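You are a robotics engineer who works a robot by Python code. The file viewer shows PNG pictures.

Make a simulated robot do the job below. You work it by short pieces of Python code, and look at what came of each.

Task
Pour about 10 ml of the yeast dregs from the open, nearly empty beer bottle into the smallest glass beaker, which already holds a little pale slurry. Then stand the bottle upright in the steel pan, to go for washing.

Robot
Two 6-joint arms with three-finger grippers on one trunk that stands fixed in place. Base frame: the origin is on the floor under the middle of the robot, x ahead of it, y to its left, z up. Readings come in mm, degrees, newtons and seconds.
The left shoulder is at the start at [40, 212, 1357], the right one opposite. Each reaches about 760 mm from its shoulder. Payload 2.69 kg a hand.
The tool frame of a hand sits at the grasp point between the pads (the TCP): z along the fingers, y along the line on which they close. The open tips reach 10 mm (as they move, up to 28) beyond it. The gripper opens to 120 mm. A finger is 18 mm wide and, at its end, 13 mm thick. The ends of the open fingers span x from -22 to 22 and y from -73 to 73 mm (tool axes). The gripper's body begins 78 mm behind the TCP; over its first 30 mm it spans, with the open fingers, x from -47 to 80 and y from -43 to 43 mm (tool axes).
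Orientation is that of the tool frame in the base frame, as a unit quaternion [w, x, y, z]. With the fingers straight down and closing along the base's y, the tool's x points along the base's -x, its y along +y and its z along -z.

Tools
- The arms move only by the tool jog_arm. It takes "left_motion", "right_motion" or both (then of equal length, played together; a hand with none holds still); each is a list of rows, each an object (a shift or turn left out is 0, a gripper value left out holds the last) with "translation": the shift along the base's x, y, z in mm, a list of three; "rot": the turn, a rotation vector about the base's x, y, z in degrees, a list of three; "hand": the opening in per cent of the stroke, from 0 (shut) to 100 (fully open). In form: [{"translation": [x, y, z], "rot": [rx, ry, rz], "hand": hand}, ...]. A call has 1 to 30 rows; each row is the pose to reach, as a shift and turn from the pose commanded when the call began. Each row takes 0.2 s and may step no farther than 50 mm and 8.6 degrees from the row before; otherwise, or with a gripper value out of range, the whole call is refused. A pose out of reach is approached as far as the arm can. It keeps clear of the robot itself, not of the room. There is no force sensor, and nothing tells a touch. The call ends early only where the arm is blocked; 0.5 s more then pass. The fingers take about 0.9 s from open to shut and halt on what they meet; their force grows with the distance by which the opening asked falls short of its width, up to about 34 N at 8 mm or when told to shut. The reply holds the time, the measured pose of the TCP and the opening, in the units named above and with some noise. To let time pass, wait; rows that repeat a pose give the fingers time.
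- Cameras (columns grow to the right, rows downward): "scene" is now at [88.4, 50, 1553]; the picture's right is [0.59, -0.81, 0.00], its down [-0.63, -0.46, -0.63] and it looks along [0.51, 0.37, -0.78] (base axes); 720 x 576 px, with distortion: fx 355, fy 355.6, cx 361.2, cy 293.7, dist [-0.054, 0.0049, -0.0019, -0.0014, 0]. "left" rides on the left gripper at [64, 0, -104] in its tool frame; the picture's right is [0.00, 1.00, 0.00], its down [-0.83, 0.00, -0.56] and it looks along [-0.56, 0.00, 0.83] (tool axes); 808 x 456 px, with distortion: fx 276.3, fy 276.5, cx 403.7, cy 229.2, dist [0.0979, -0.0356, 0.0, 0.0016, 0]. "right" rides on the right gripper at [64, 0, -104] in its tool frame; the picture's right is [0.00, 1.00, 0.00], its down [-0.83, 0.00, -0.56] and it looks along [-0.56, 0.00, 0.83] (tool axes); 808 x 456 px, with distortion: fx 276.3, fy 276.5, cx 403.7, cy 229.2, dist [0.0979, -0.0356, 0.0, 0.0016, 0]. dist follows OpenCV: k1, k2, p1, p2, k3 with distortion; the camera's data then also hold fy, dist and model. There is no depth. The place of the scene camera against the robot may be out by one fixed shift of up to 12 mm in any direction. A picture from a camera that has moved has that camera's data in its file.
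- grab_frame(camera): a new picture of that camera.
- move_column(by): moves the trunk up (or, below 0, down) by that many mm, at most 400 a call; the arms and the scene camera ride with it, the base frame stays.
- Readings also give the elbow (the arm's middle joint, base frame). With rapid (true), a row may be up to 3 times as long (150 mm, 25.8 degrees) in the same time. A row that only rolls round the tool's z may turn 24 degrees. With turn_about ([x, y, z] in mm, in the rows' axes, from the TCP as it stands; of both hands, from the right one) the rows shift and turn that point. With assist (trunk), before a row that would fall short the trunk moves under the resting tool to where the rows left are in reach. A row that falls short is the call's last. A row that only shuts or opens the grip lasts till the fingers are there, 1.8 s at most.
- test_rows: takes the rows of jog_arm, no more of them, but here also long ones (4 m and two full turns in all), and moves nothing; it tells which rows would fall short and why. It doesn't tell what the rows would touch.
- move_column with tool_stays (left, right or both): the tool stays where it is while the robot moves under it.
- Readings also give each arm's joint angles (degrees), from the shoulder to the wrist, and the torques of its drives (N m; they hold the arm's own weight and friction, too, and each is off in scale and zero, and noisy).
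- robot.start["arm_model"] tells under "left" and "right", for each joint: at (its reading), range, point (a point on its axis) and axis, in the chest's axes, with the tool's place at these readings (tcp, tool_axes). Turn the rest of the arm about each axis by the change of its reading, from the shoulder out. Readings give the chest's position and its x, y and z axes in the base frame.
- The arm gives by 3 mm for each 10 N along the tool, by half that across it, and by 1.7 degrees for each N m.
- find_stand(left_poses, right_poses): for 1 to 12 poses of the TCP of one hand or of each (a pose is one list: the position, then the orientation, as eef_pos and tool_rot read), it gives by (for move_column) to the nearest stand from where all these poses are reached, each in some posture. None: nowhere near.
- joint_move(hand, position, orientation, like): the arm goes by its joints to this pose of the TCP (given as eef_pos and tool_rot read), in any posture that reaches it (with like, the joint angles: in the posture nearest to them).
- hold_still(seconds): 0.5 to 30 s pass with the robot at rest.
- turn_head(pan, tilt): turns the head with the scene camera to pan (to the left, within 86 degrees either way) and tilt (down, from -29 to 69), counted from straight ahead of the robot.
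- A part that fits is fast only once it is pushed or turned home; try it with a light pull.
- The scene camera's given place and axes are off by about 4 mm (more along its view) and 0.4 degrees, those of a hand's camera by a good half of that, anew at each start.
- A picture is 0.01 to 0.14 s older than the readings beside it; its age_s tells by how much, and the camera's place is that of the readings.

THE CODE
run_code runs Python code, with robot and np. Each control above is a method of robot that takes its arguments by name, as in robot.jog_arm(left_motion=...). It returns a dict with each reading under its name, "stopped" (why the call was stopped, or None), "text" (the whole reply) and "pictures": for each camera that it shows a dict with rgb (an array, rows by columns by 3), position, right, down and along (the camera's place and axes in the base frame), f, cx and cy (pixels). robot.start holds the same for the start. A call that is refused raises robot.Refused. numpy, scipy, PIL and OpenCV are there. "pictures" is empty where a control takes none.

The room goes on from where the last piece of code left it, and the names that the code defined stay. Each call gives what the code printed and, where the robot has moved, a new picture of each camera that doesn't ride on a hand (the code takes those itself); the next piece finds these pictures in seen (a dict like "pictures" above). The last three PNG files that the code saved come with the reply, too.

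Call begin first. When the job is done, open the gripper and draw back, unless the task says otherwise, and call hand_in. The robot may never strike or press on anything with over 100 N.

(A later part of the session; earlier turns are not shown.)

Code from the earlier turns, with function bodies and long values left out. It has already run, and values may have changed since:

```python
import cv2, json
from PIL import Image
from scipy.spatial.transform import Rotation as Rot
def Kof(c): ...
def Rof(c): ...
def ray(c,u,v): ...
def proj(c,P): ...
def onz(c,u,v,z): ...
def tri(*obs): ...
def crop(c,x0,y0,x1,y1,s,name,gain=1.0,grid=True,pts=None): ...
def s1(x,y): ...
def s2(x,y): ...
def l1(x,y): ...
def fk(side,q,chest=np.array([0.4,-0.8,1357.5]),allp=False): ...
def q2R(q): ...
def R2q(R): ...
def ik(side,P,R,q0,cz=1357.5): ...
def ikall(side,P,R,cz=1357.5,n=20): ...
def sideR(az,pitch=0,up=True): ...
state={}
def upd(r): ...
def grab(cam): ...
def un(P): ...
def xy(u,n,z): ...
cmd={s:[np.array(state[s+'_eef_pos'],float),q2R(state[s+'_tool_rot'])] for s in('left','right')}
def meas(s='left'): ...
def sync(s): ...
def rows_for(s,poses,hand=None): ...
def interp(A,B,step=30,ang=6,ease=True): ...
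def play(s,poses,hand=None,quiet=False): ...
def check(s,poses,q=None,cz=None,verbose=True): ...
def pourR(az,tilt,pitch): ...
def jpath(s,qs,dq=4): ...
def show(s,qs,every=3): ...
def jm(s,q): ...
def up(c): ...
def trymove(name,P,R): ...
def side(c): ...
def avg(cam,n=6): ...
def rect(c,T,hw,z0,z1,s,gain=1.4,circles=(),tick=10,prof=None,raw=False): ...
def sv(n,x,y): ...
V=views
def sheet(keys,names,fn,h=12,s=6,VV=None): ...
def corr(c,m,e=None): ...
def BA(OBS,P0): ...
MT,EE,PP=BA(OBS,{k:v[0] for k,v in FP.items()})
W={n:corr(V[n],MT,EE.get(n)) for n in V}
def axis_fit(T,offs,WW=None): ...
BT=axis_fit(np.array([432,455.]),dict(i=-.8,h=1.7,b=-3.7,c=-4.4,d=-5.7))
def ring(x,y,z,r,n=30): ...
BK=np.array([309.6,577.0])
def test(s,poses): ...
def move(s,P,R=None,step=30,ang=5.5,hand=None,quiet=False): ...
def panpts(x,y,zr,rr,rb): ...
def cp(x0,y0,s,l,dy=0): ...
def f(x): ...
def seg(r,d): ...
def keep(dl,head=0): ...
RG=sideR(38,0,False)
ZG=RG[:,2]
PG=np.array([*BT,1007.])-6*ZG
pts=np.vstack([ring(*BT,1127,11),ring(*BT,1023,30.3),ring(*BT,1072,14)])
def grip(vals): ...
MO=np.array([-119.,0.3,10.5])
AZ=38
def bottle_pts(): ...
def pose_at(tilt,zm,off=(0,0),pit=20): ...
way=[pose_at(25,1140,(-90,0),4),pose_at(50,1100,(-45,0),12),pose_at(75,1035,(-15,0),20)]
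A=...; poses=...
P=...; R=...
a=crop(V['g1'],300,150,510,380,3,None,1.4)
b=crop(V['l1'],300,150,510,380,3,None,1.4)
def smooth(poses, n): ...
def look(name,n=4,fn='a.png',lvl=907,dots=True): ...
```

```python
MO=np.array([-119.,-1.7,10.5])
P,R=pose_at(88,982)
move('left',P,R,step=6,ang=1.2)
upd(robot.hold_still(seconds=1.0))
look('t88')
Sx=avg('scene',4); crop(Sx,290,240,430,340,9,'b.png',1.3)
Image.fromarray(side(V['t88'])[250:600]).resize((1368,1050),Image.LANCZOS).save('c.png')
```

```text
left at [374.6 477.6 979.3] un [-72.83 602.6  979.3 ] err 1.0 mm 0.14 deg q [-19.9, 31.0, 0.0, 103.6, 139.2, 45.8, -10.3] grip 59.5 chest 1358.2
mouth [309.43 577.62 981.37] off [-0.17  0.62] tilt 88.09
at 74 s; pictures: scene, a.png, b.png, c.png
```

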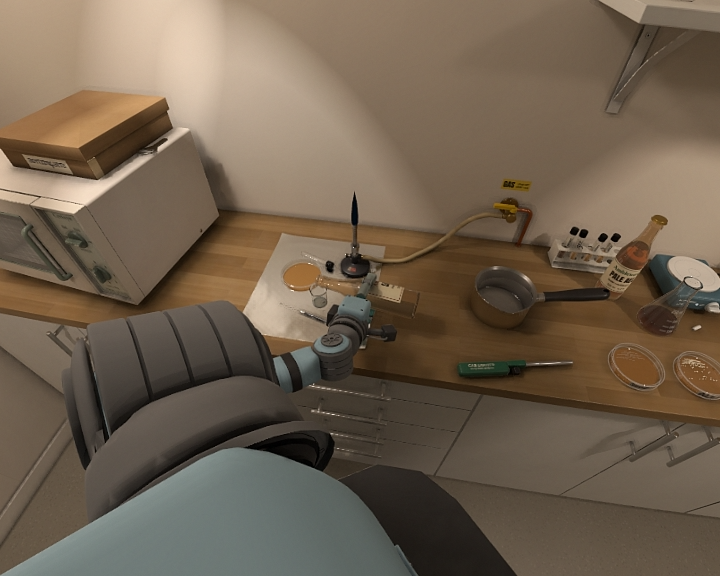

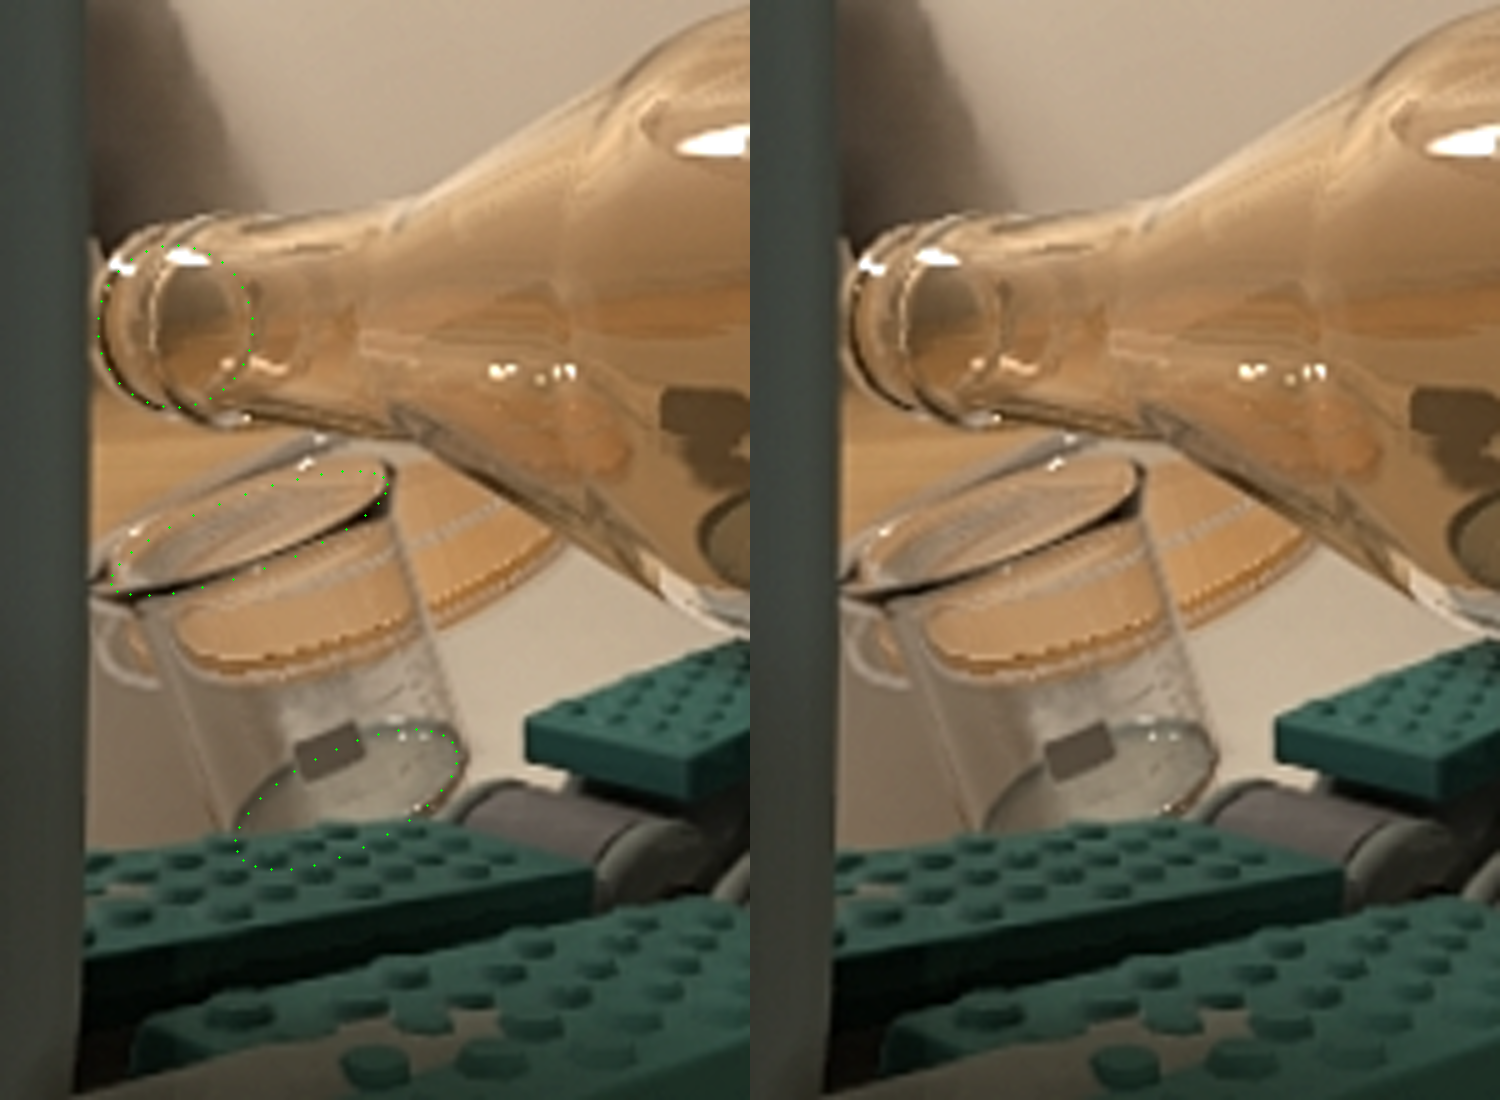

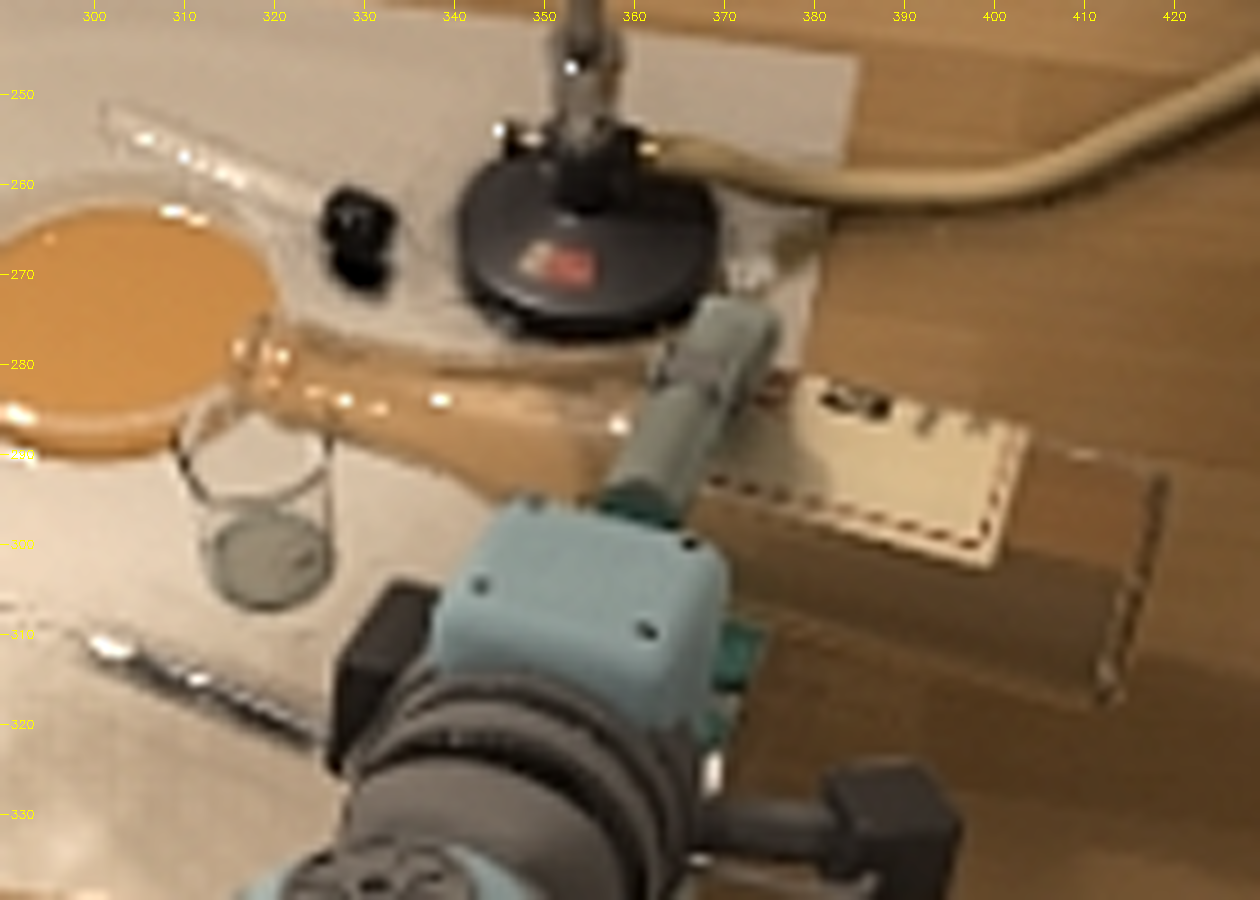

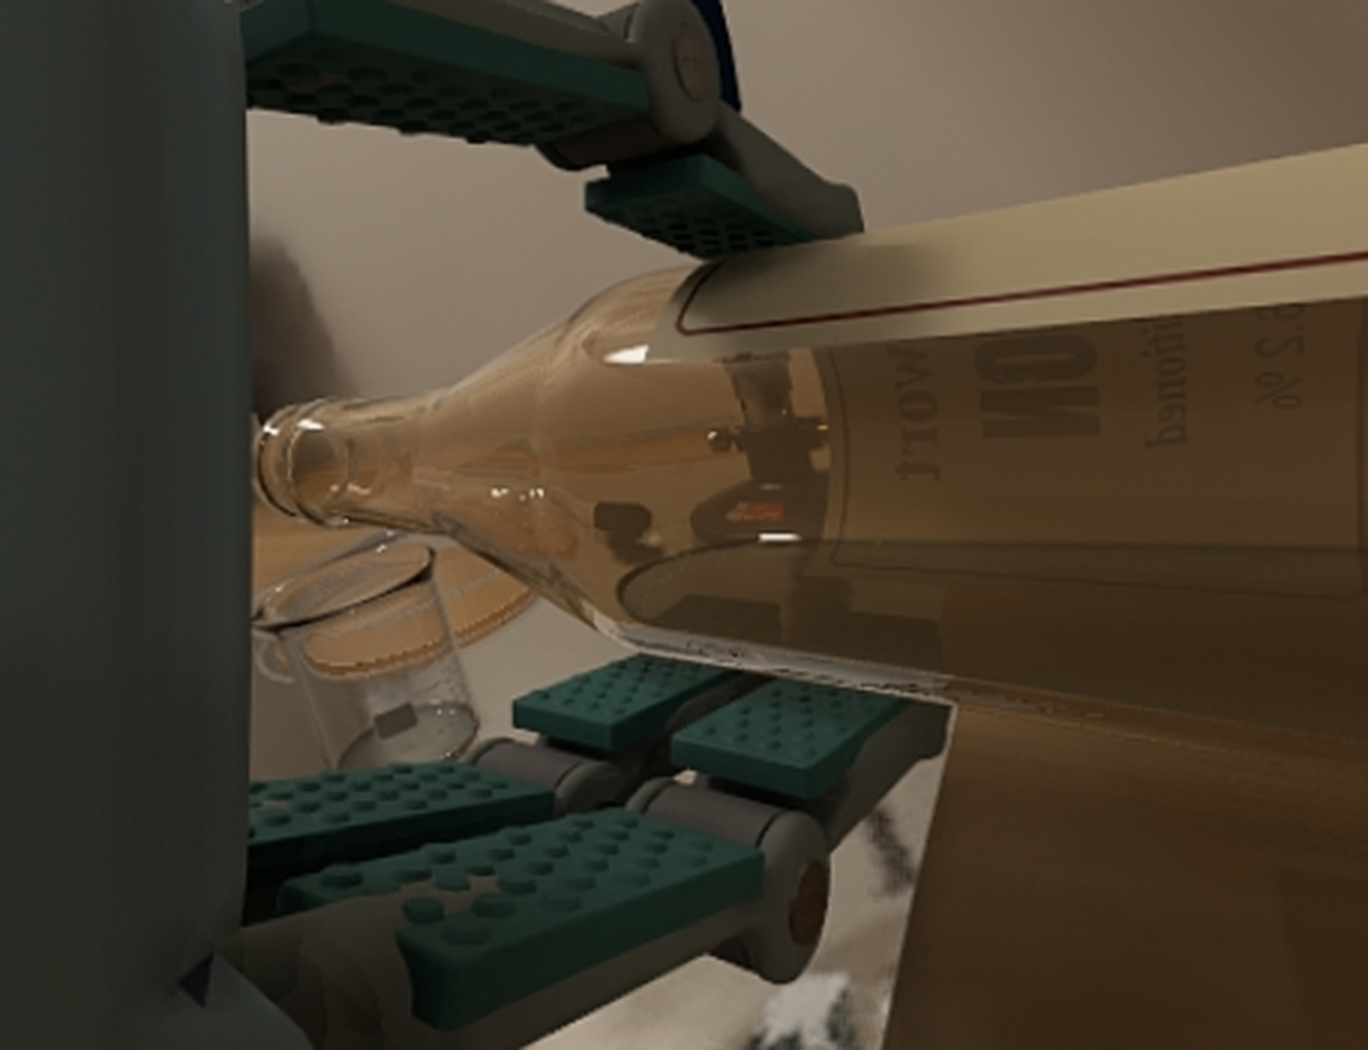

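```python
ZM=972; OFF=(-2,0)
P,R=pose_at(90.5,ZM,OFF); move('left',P,R,step=3,ang=0.6); upd(robot.hold_still(seconds=1.0))
look('t905',fn='b.png')
P,R=pose_at(92.5,ZM,OFF); move('left',P,R,step=3,ang=0.3); upd(robot.hold_still(seconds=1.5))
look('t925')
Image.fromarray(np.hstack([rect(W[n],BK,26,890,990,9,1.5) for n in ['t88','t905','t925']])).save('c.png')
```

```text
left at [376.4 476.7 975.3] un [-70.92 603.23 975.3 ] err 1.6 mm 0.16 deg q [-19.9, 30.7, 0.0, 102.4, 138.3, 44.0, -6.9] grip 59.5 chest 1358.2
mouth [311.6  577.03 972.26] off [2.   0.03] tilt 90.52
left at [376.7 476.8 979.8] un [-70.78 603.52 979.8 ] err 1.8 mm 0.44 deg q [-20.4, 31.6, 0.0, 103.4, 139.0, 44.1, -5.2] grip 59.5 chest 1358.2
mouth [311.96 576.88 973.18] off [ 2.36 -0.12] tilt 92.36
at 82 s; pictures: scene, b.png, a.png, c.png
```

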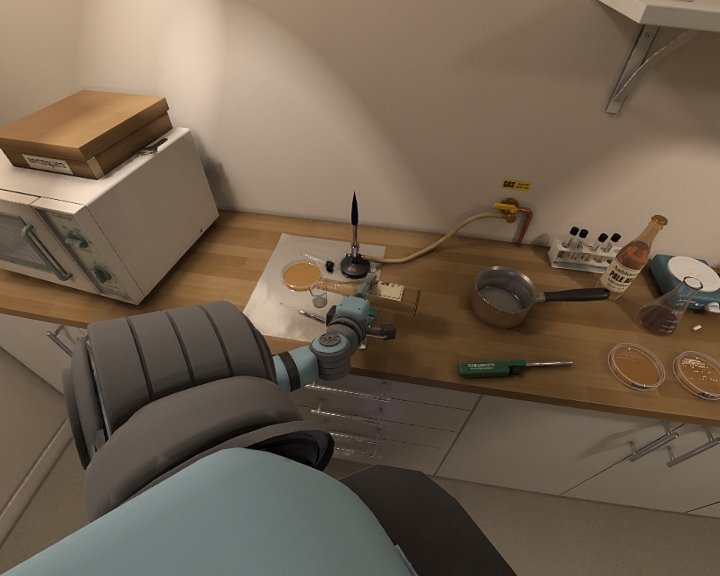

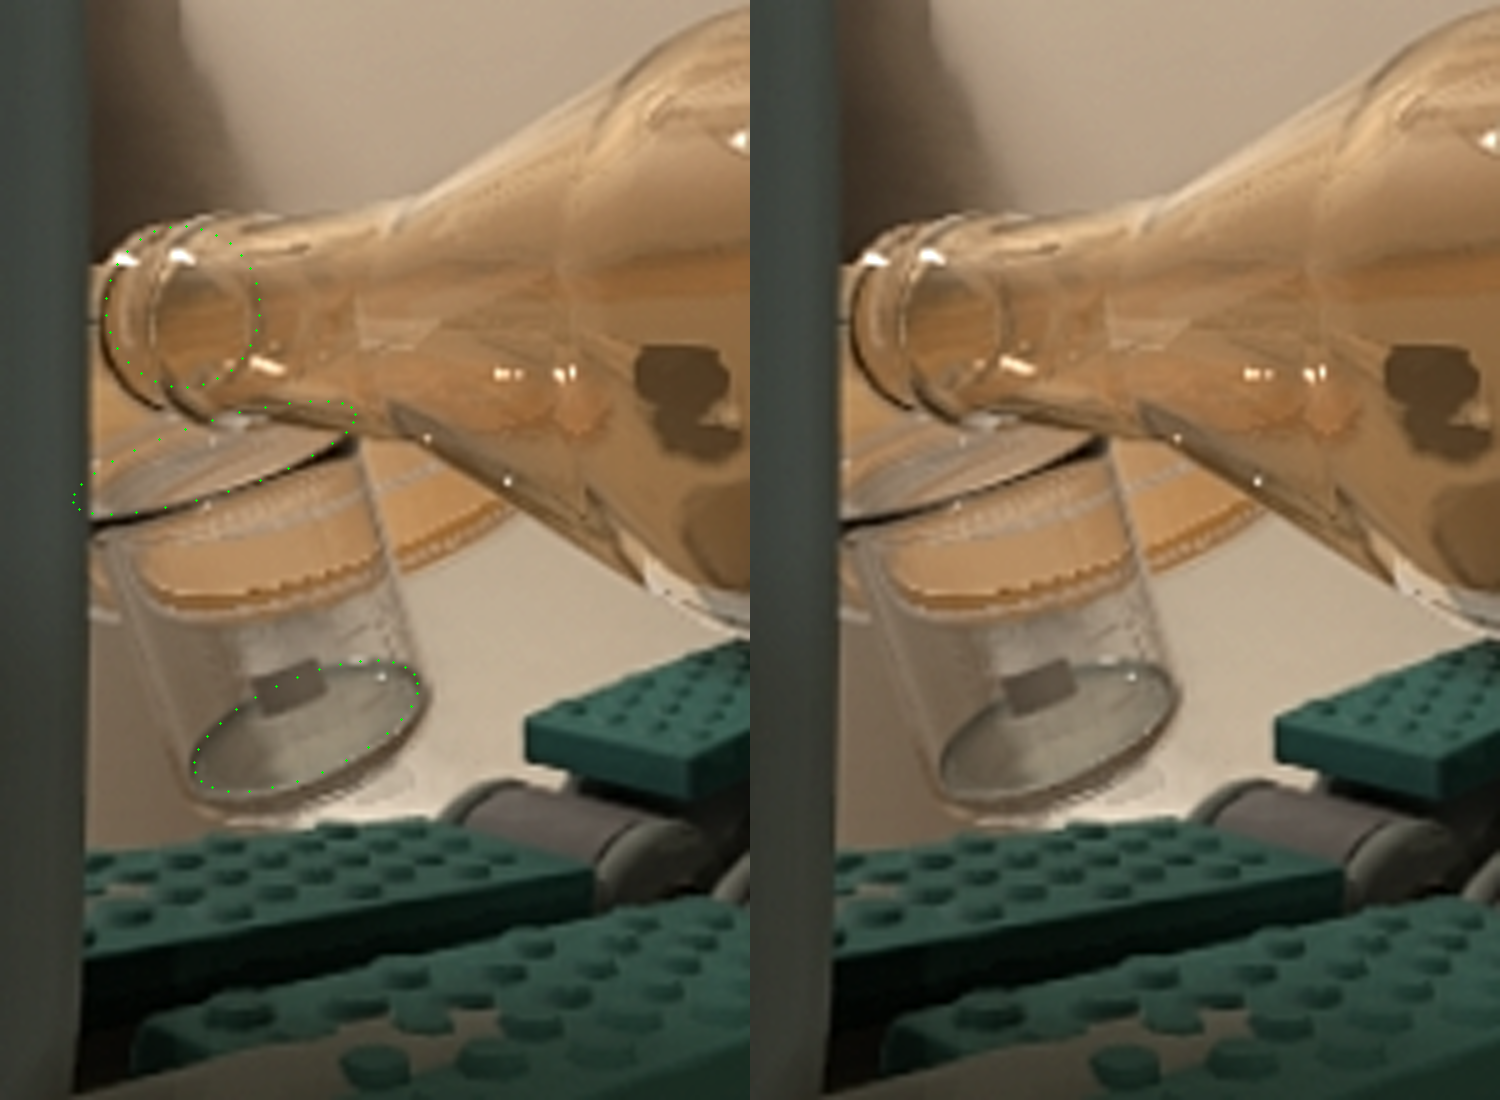

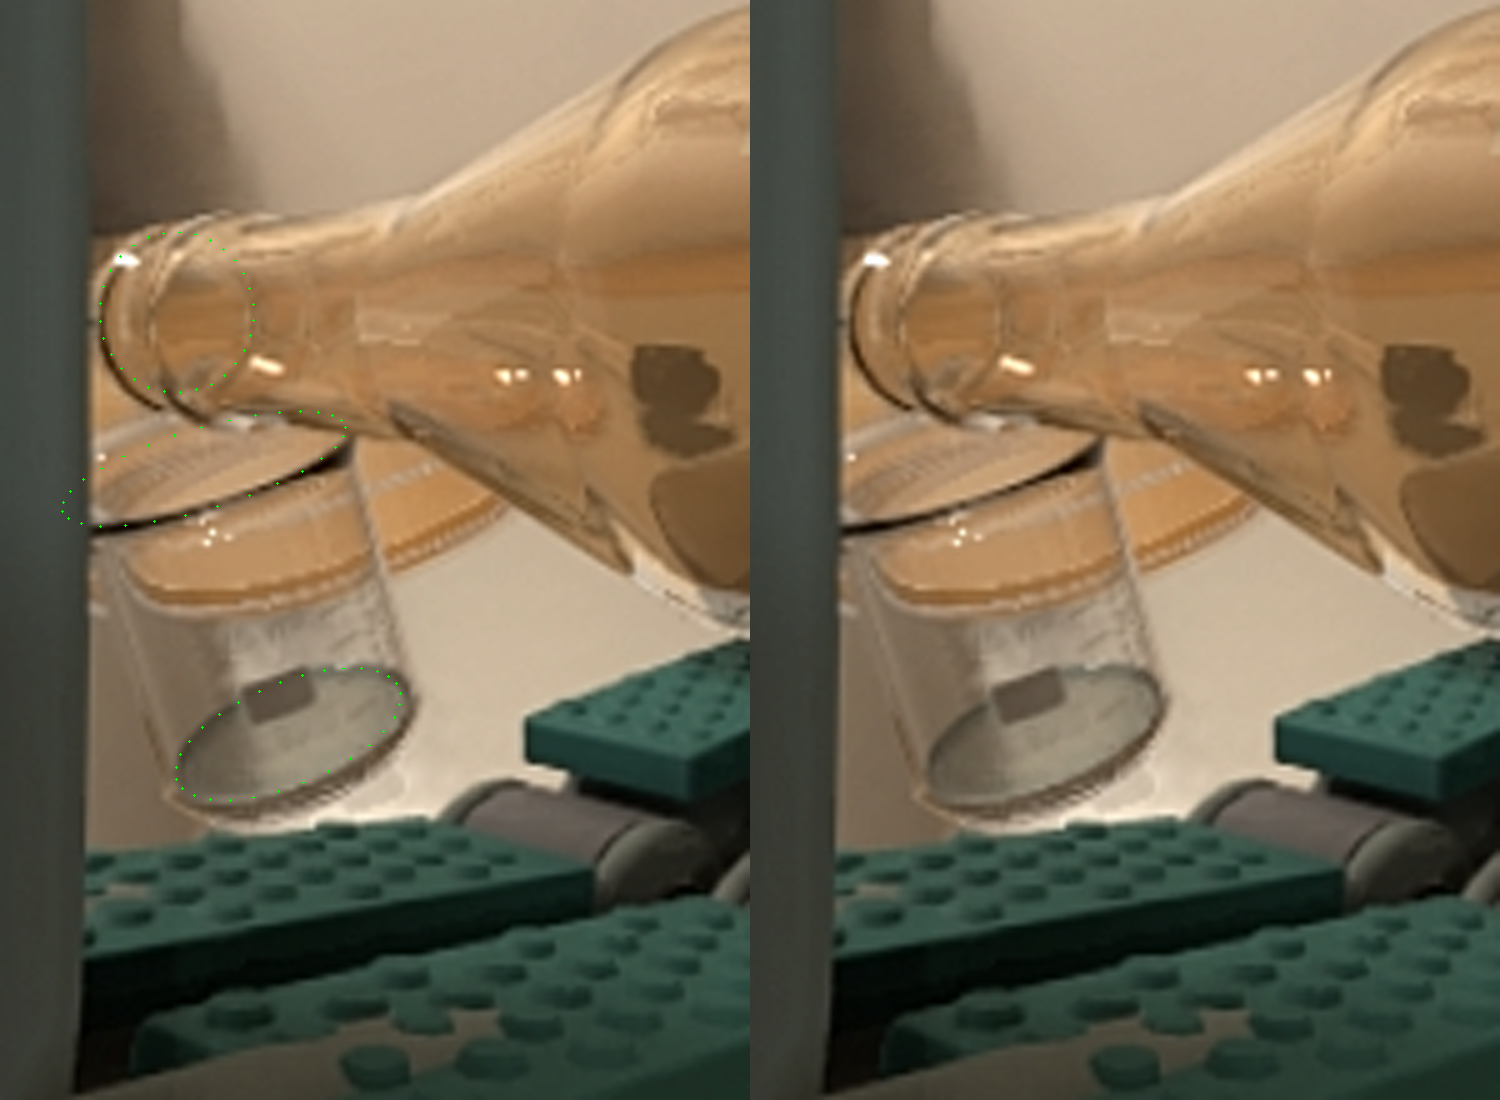

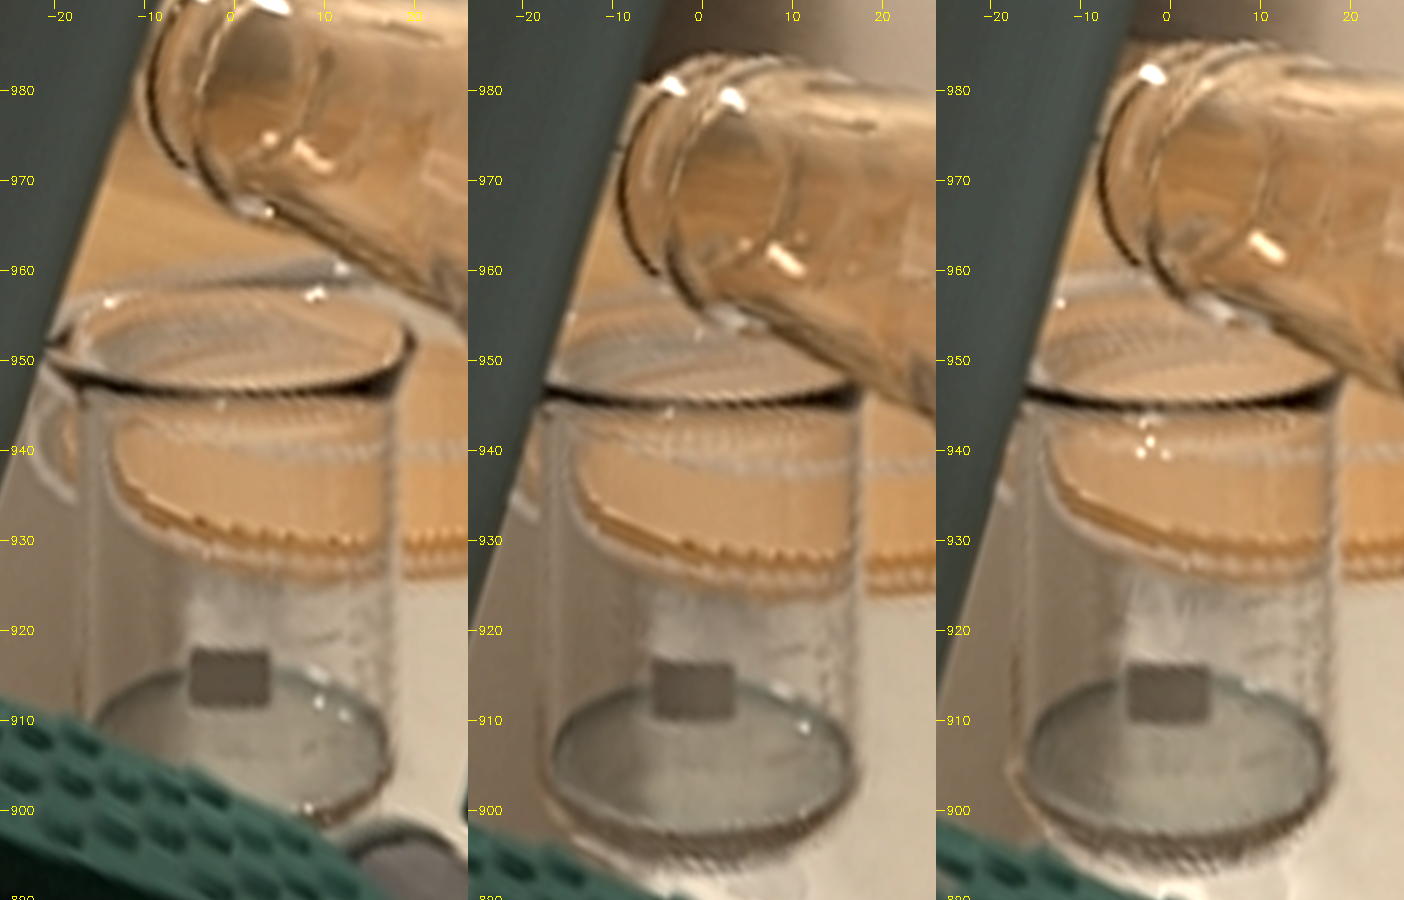

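```python
ZM=971
def tilt(t,rate=0.25):
    global TILT
    P,R=pose_at(t,ZM,OFF); poses=interp(cmd['left'],(P,R),3,rate,ease=False); play('left',poses,quiet=True); TILT=t
    return np.degrees(np.arccos(-meas()[1][2,0]))
def strip(c,gain=1.5,s=4): return np.rot90(crop(c,370,200,515,380,s,None,gain,grid=False),-1)
def lab(im,t): im=np.ascontiguousarray(im); cv2.putText(im,t,(5,18),0,.6,(255,255,0),2); return im
ims=[]
for t in [93.1,93.7,94.2]:
    m=tilt(t); upd(robot.hold_still(seconds=1.5)); c=avg('left',2); ims.append(lab(strip(c),'%.1f meas %.2f t=%.1f'%(t,m,state['clock'])))
Image.fromarray(np.vstack([np.hstack([lab(strip(V['t925']),'92.5'),ims[0]]),np.hstack(ims[1:])])).save('a.png')
```

```text
at 89 s; pictures: scene, a.png
```

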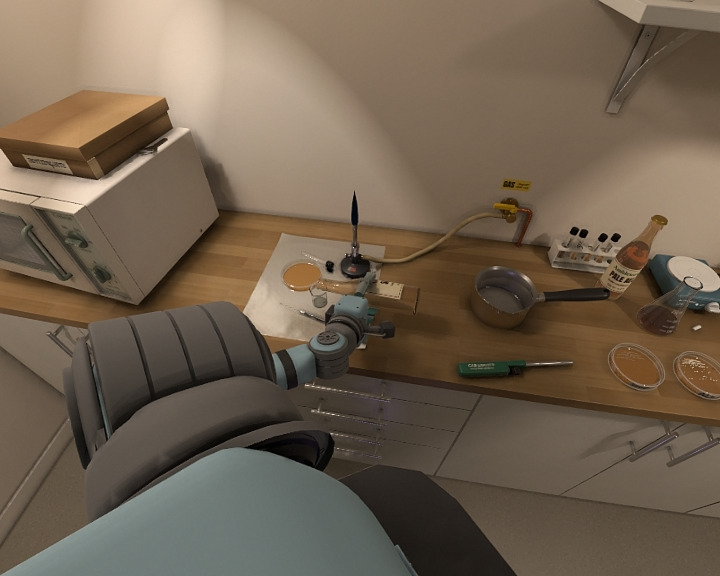

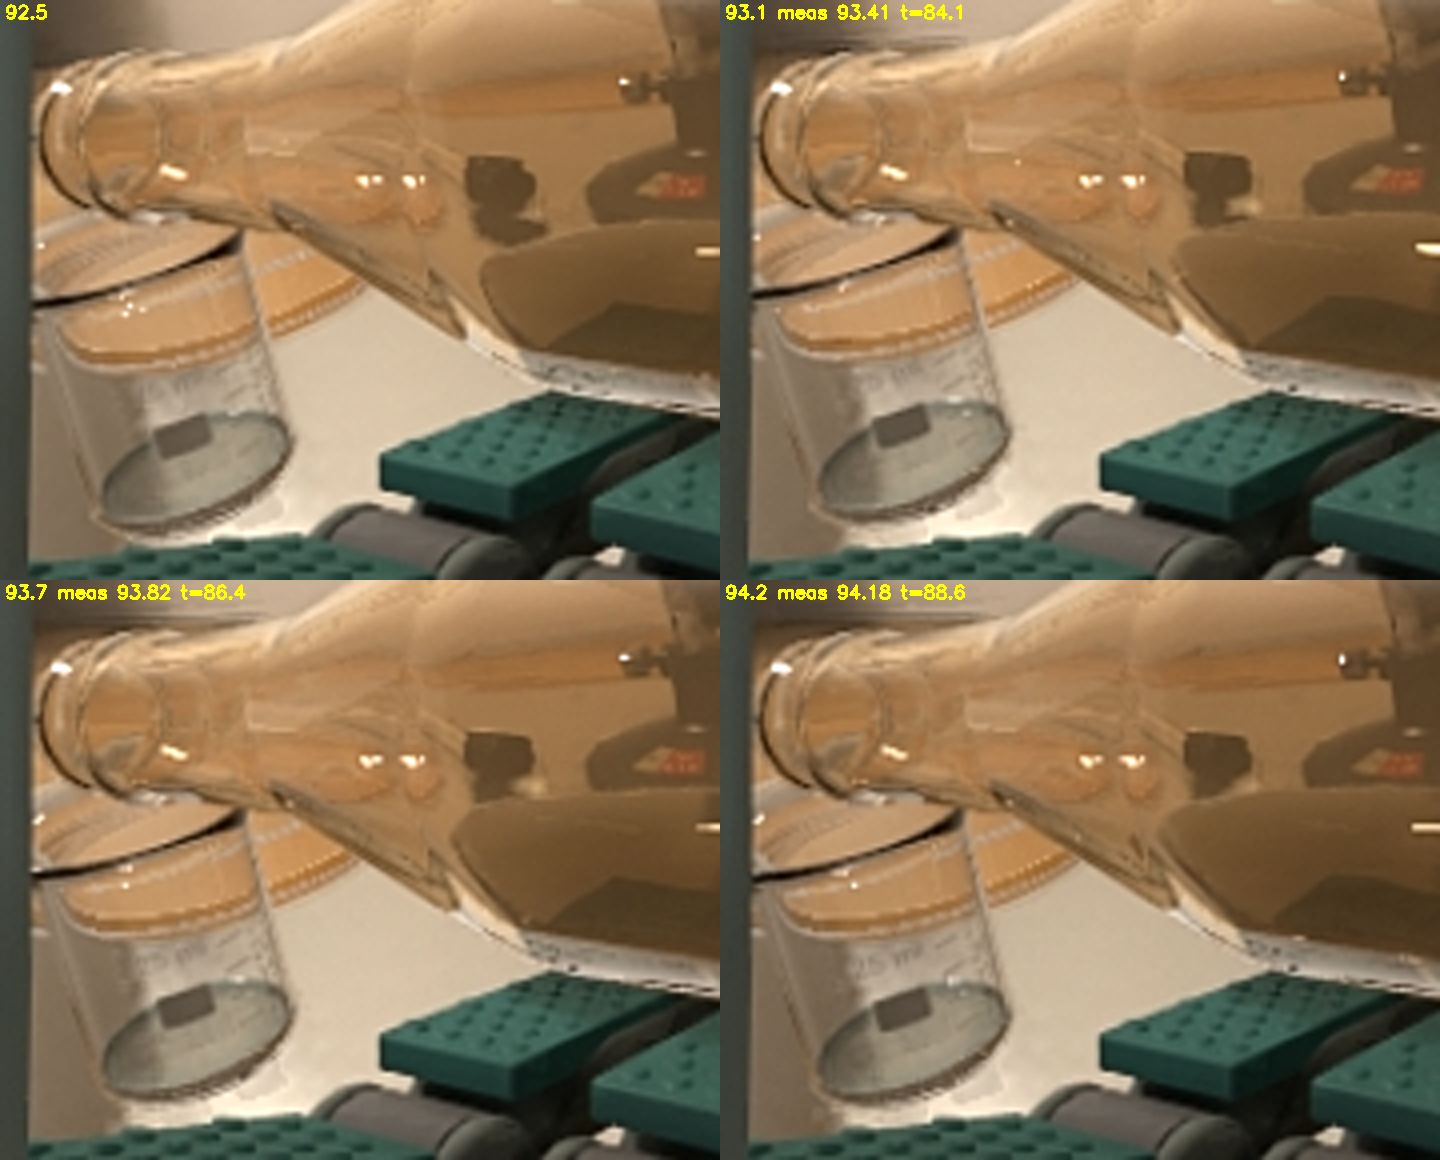

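```python
V['base']=avg('left',4); W['base']=corr(V['base'],MT)
def steps(ts,hold=1.5):
    ims=[];rs=[]
    for t in ts:
        m=tilt(t) if t!=TILT else 0
        upd(robot.hold_still(seconds=hold)); c=avg('left',2); V['last']=c; W['last']=corr(c,MT)
        ims.append(lab(strip(c),'%.1f meas %.2f t=%.1f'%(t,m,state['clock']))); rs.append(rect(W['last'],BK,24,890,975,9,1.5))
    while len(ims)%2: ims.append(ims[0]*0)
    Image.fromarray(np.vstack([np.hstack(ims[i:i+2]) for i in range(0,len(ims),2)])).save('a.png')
    Image.fromarray(np.hstack([rect(W['base'],BK,24,890,975,9,1.5)]+rs[-3:])).save('b.png')
steps([94.7,95.2])
```

```text
at 93 s; pictures: scene, a.png, b.png
```

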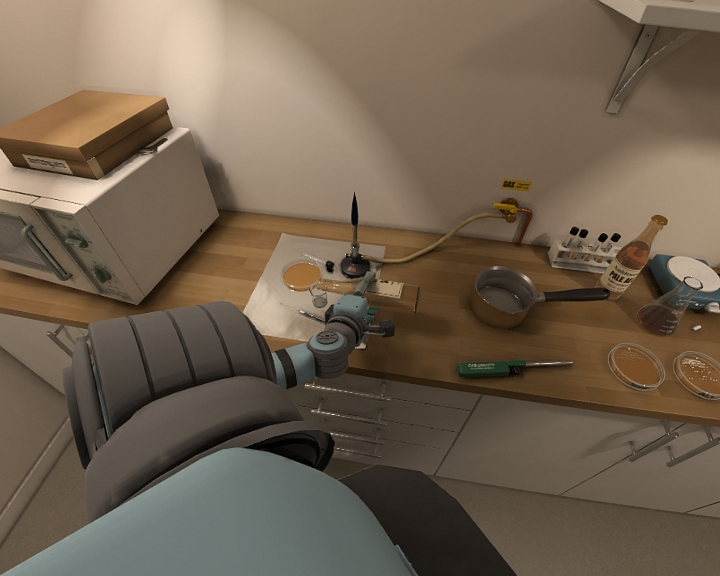

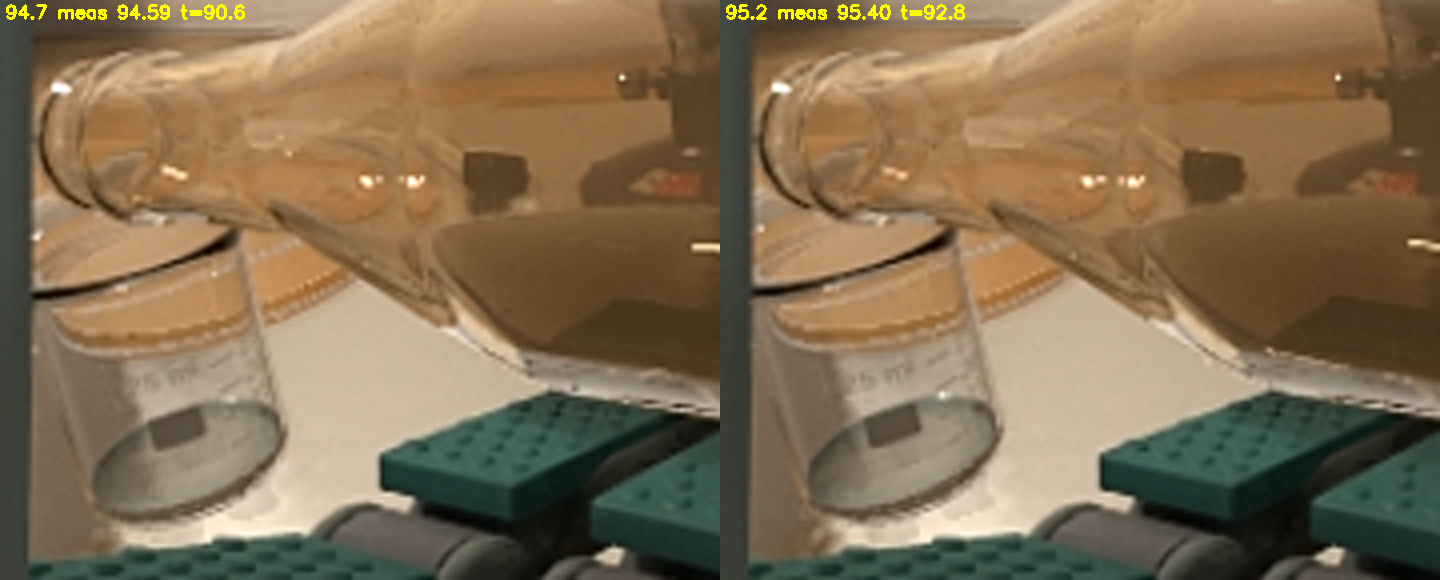

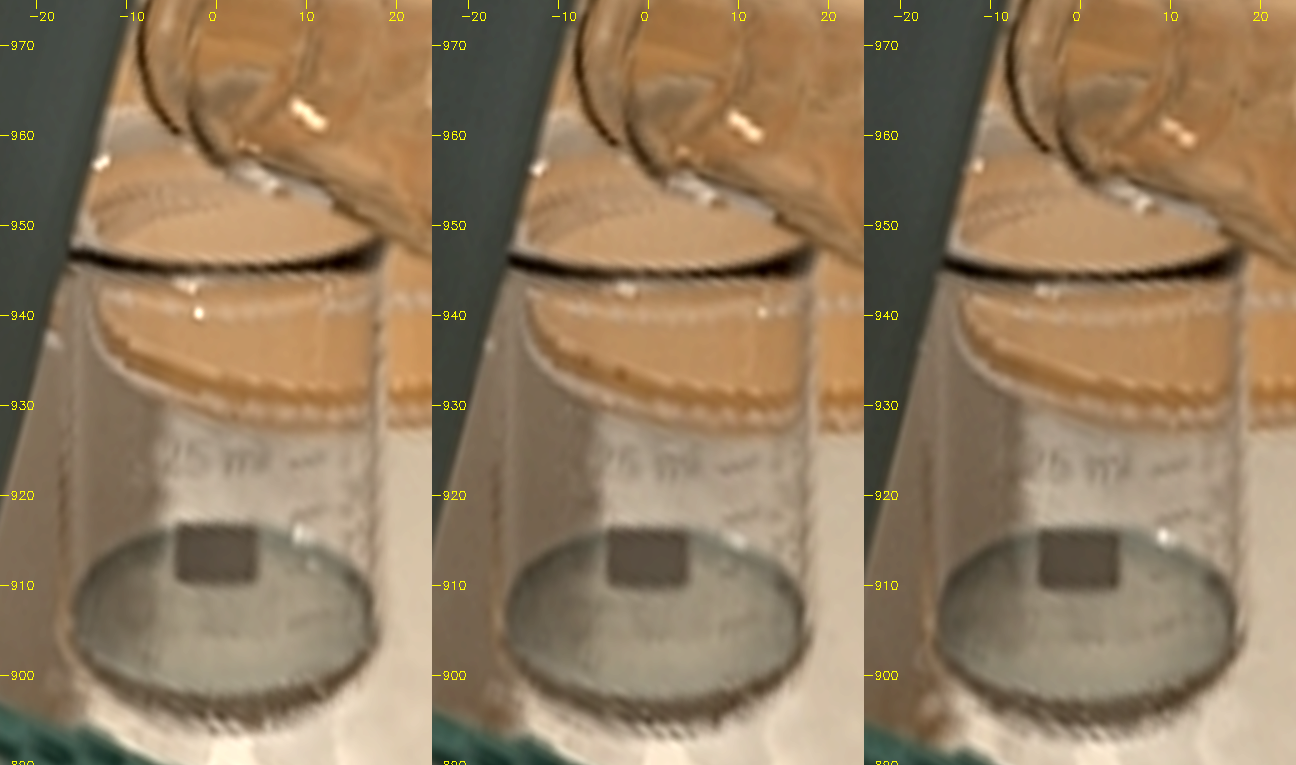

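```python
ZM=971.5
steps([95.7,96.2])
```

```text
at 97 s; pictures: scene, a.png, b.png
```

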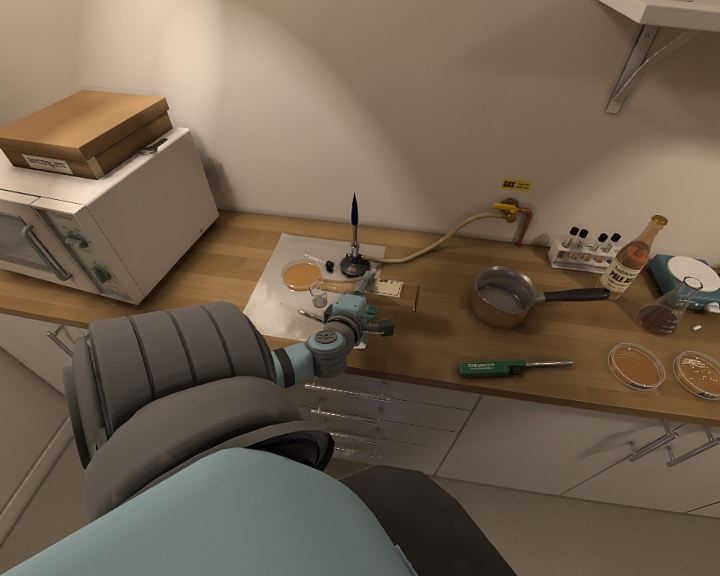

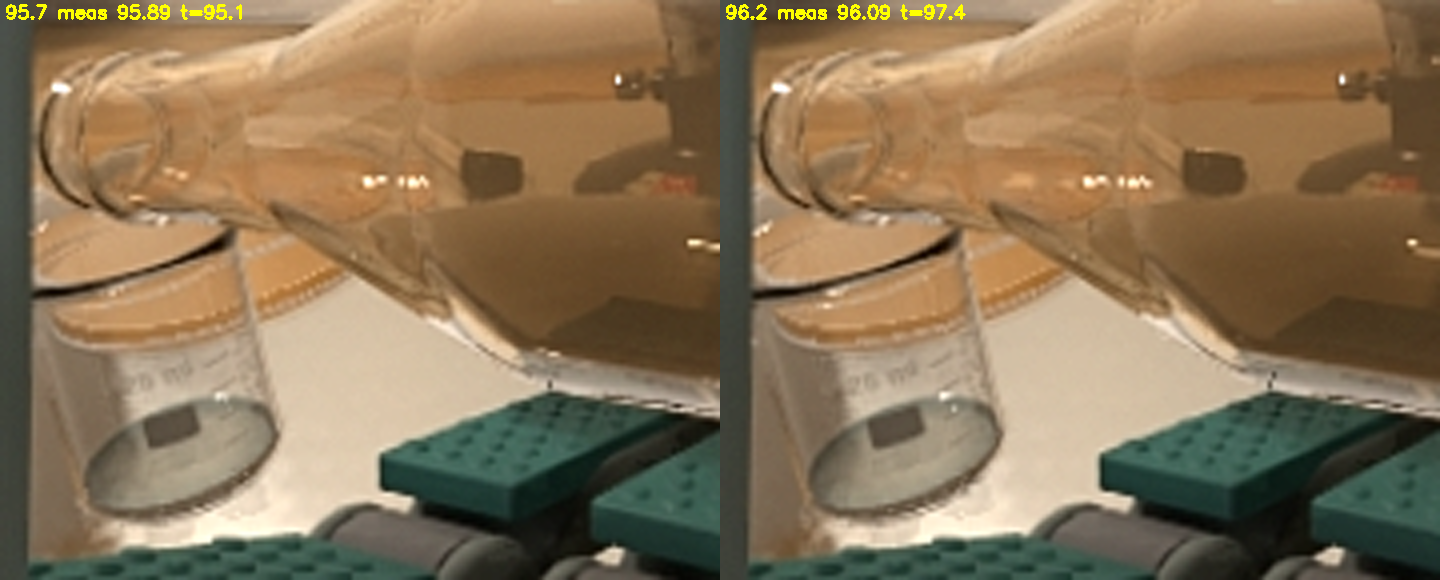

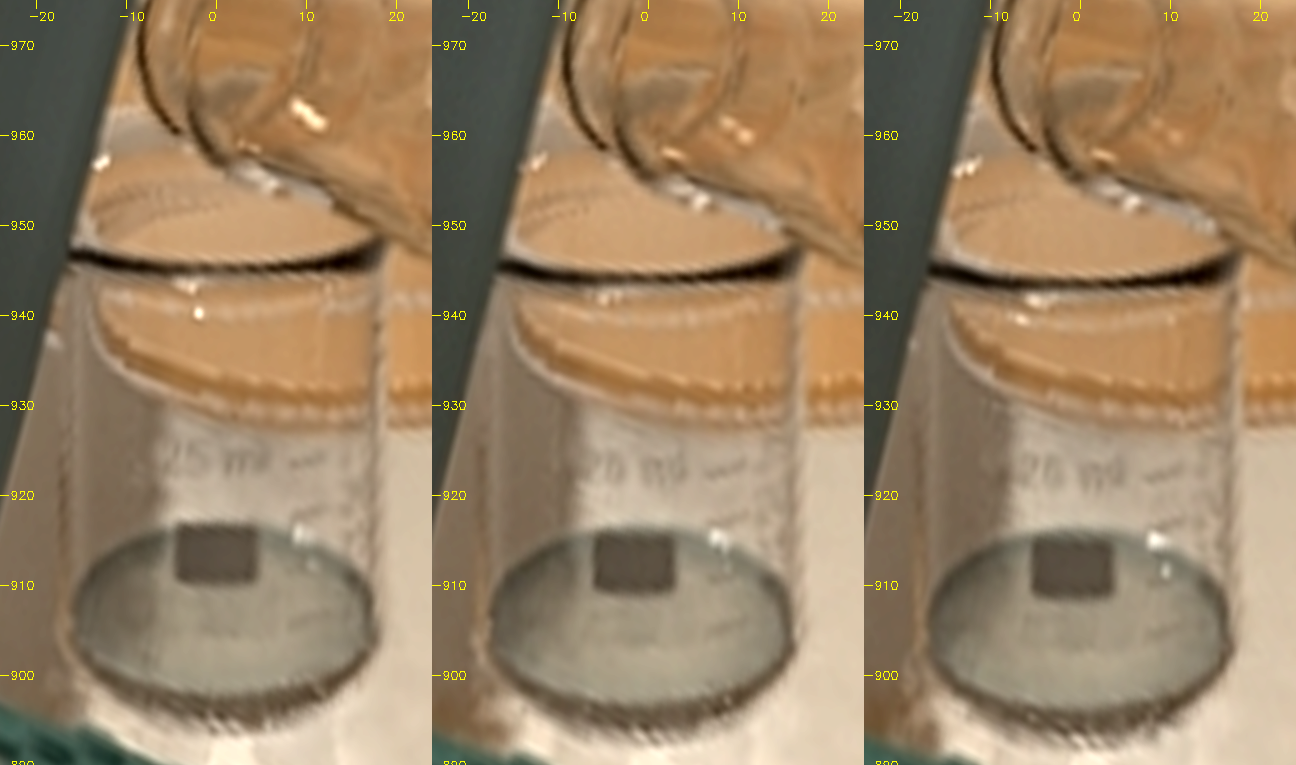

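```python
steps([96.6,97.0])
```

```text
at 102 s; pictures: scene, a.png, b.png
```

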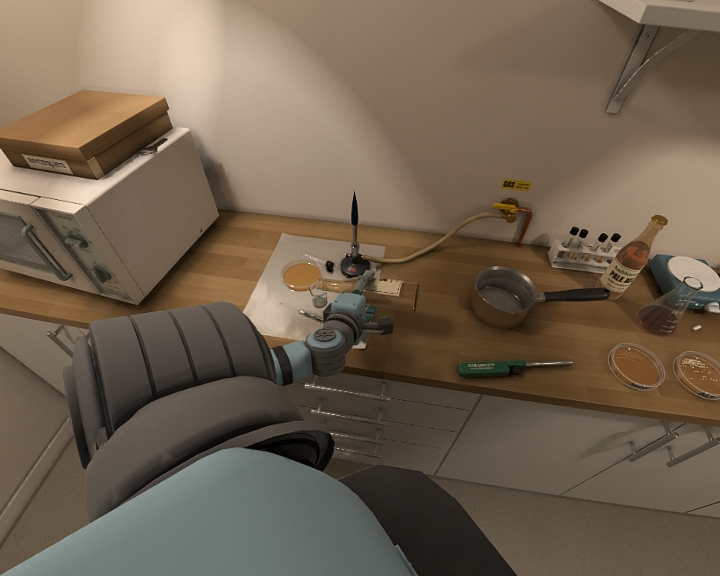

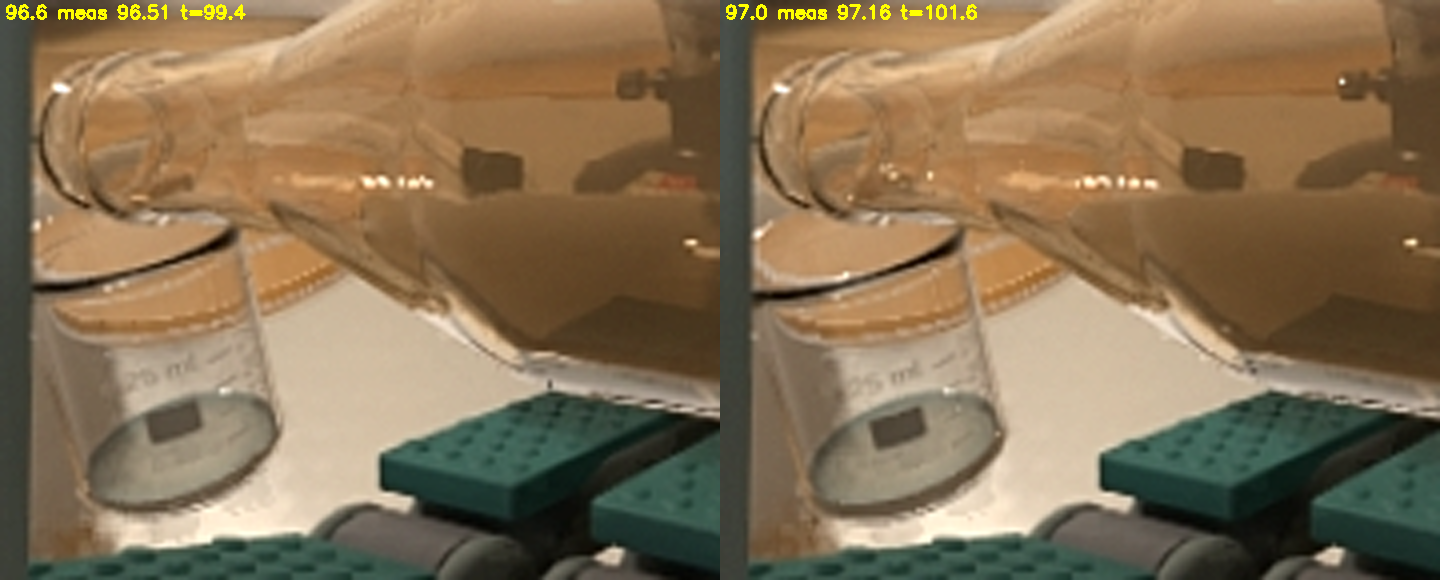

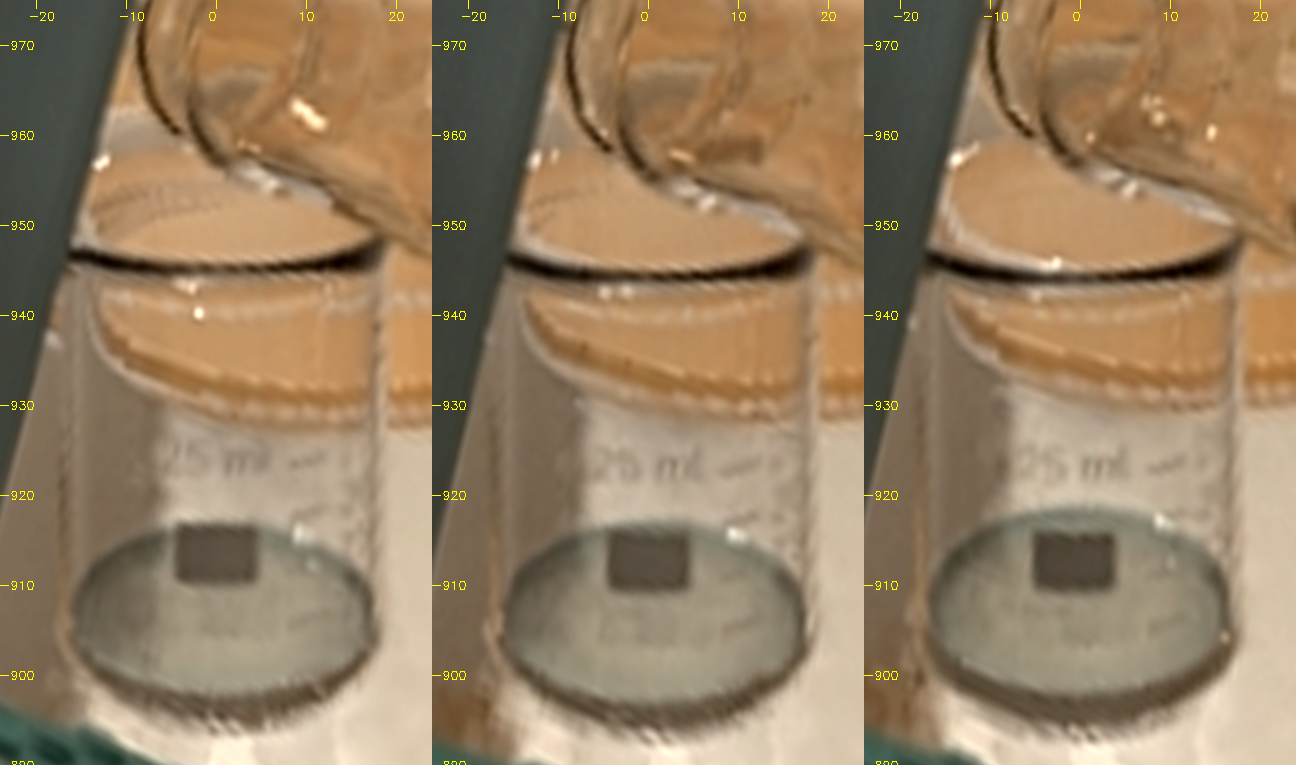

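```python
def film(n,dt=0.0):
    import time
    fr=[]
    for i in range(n):
        r=robot.grab_frame(camera='left'); fr.append(r['pictures']['left'])
        if dt: time.sleep(dt)
    return fr
fr=film(8,0.15)
def small(c,s=5): return np.rot90(crop(c,400,300,510,378,s,None,1.5,grid=False),-1)
Image.fromarray(np.vstack([np.hstack([small(c) for c in fr[:4]]),np.hstack([small(c) for c in fr[4:]])])).save('c.png')
steps([97.0],hold=1.0)
```

```text
at 103 s; pictures: scene, c.png, a.png, b.png
```

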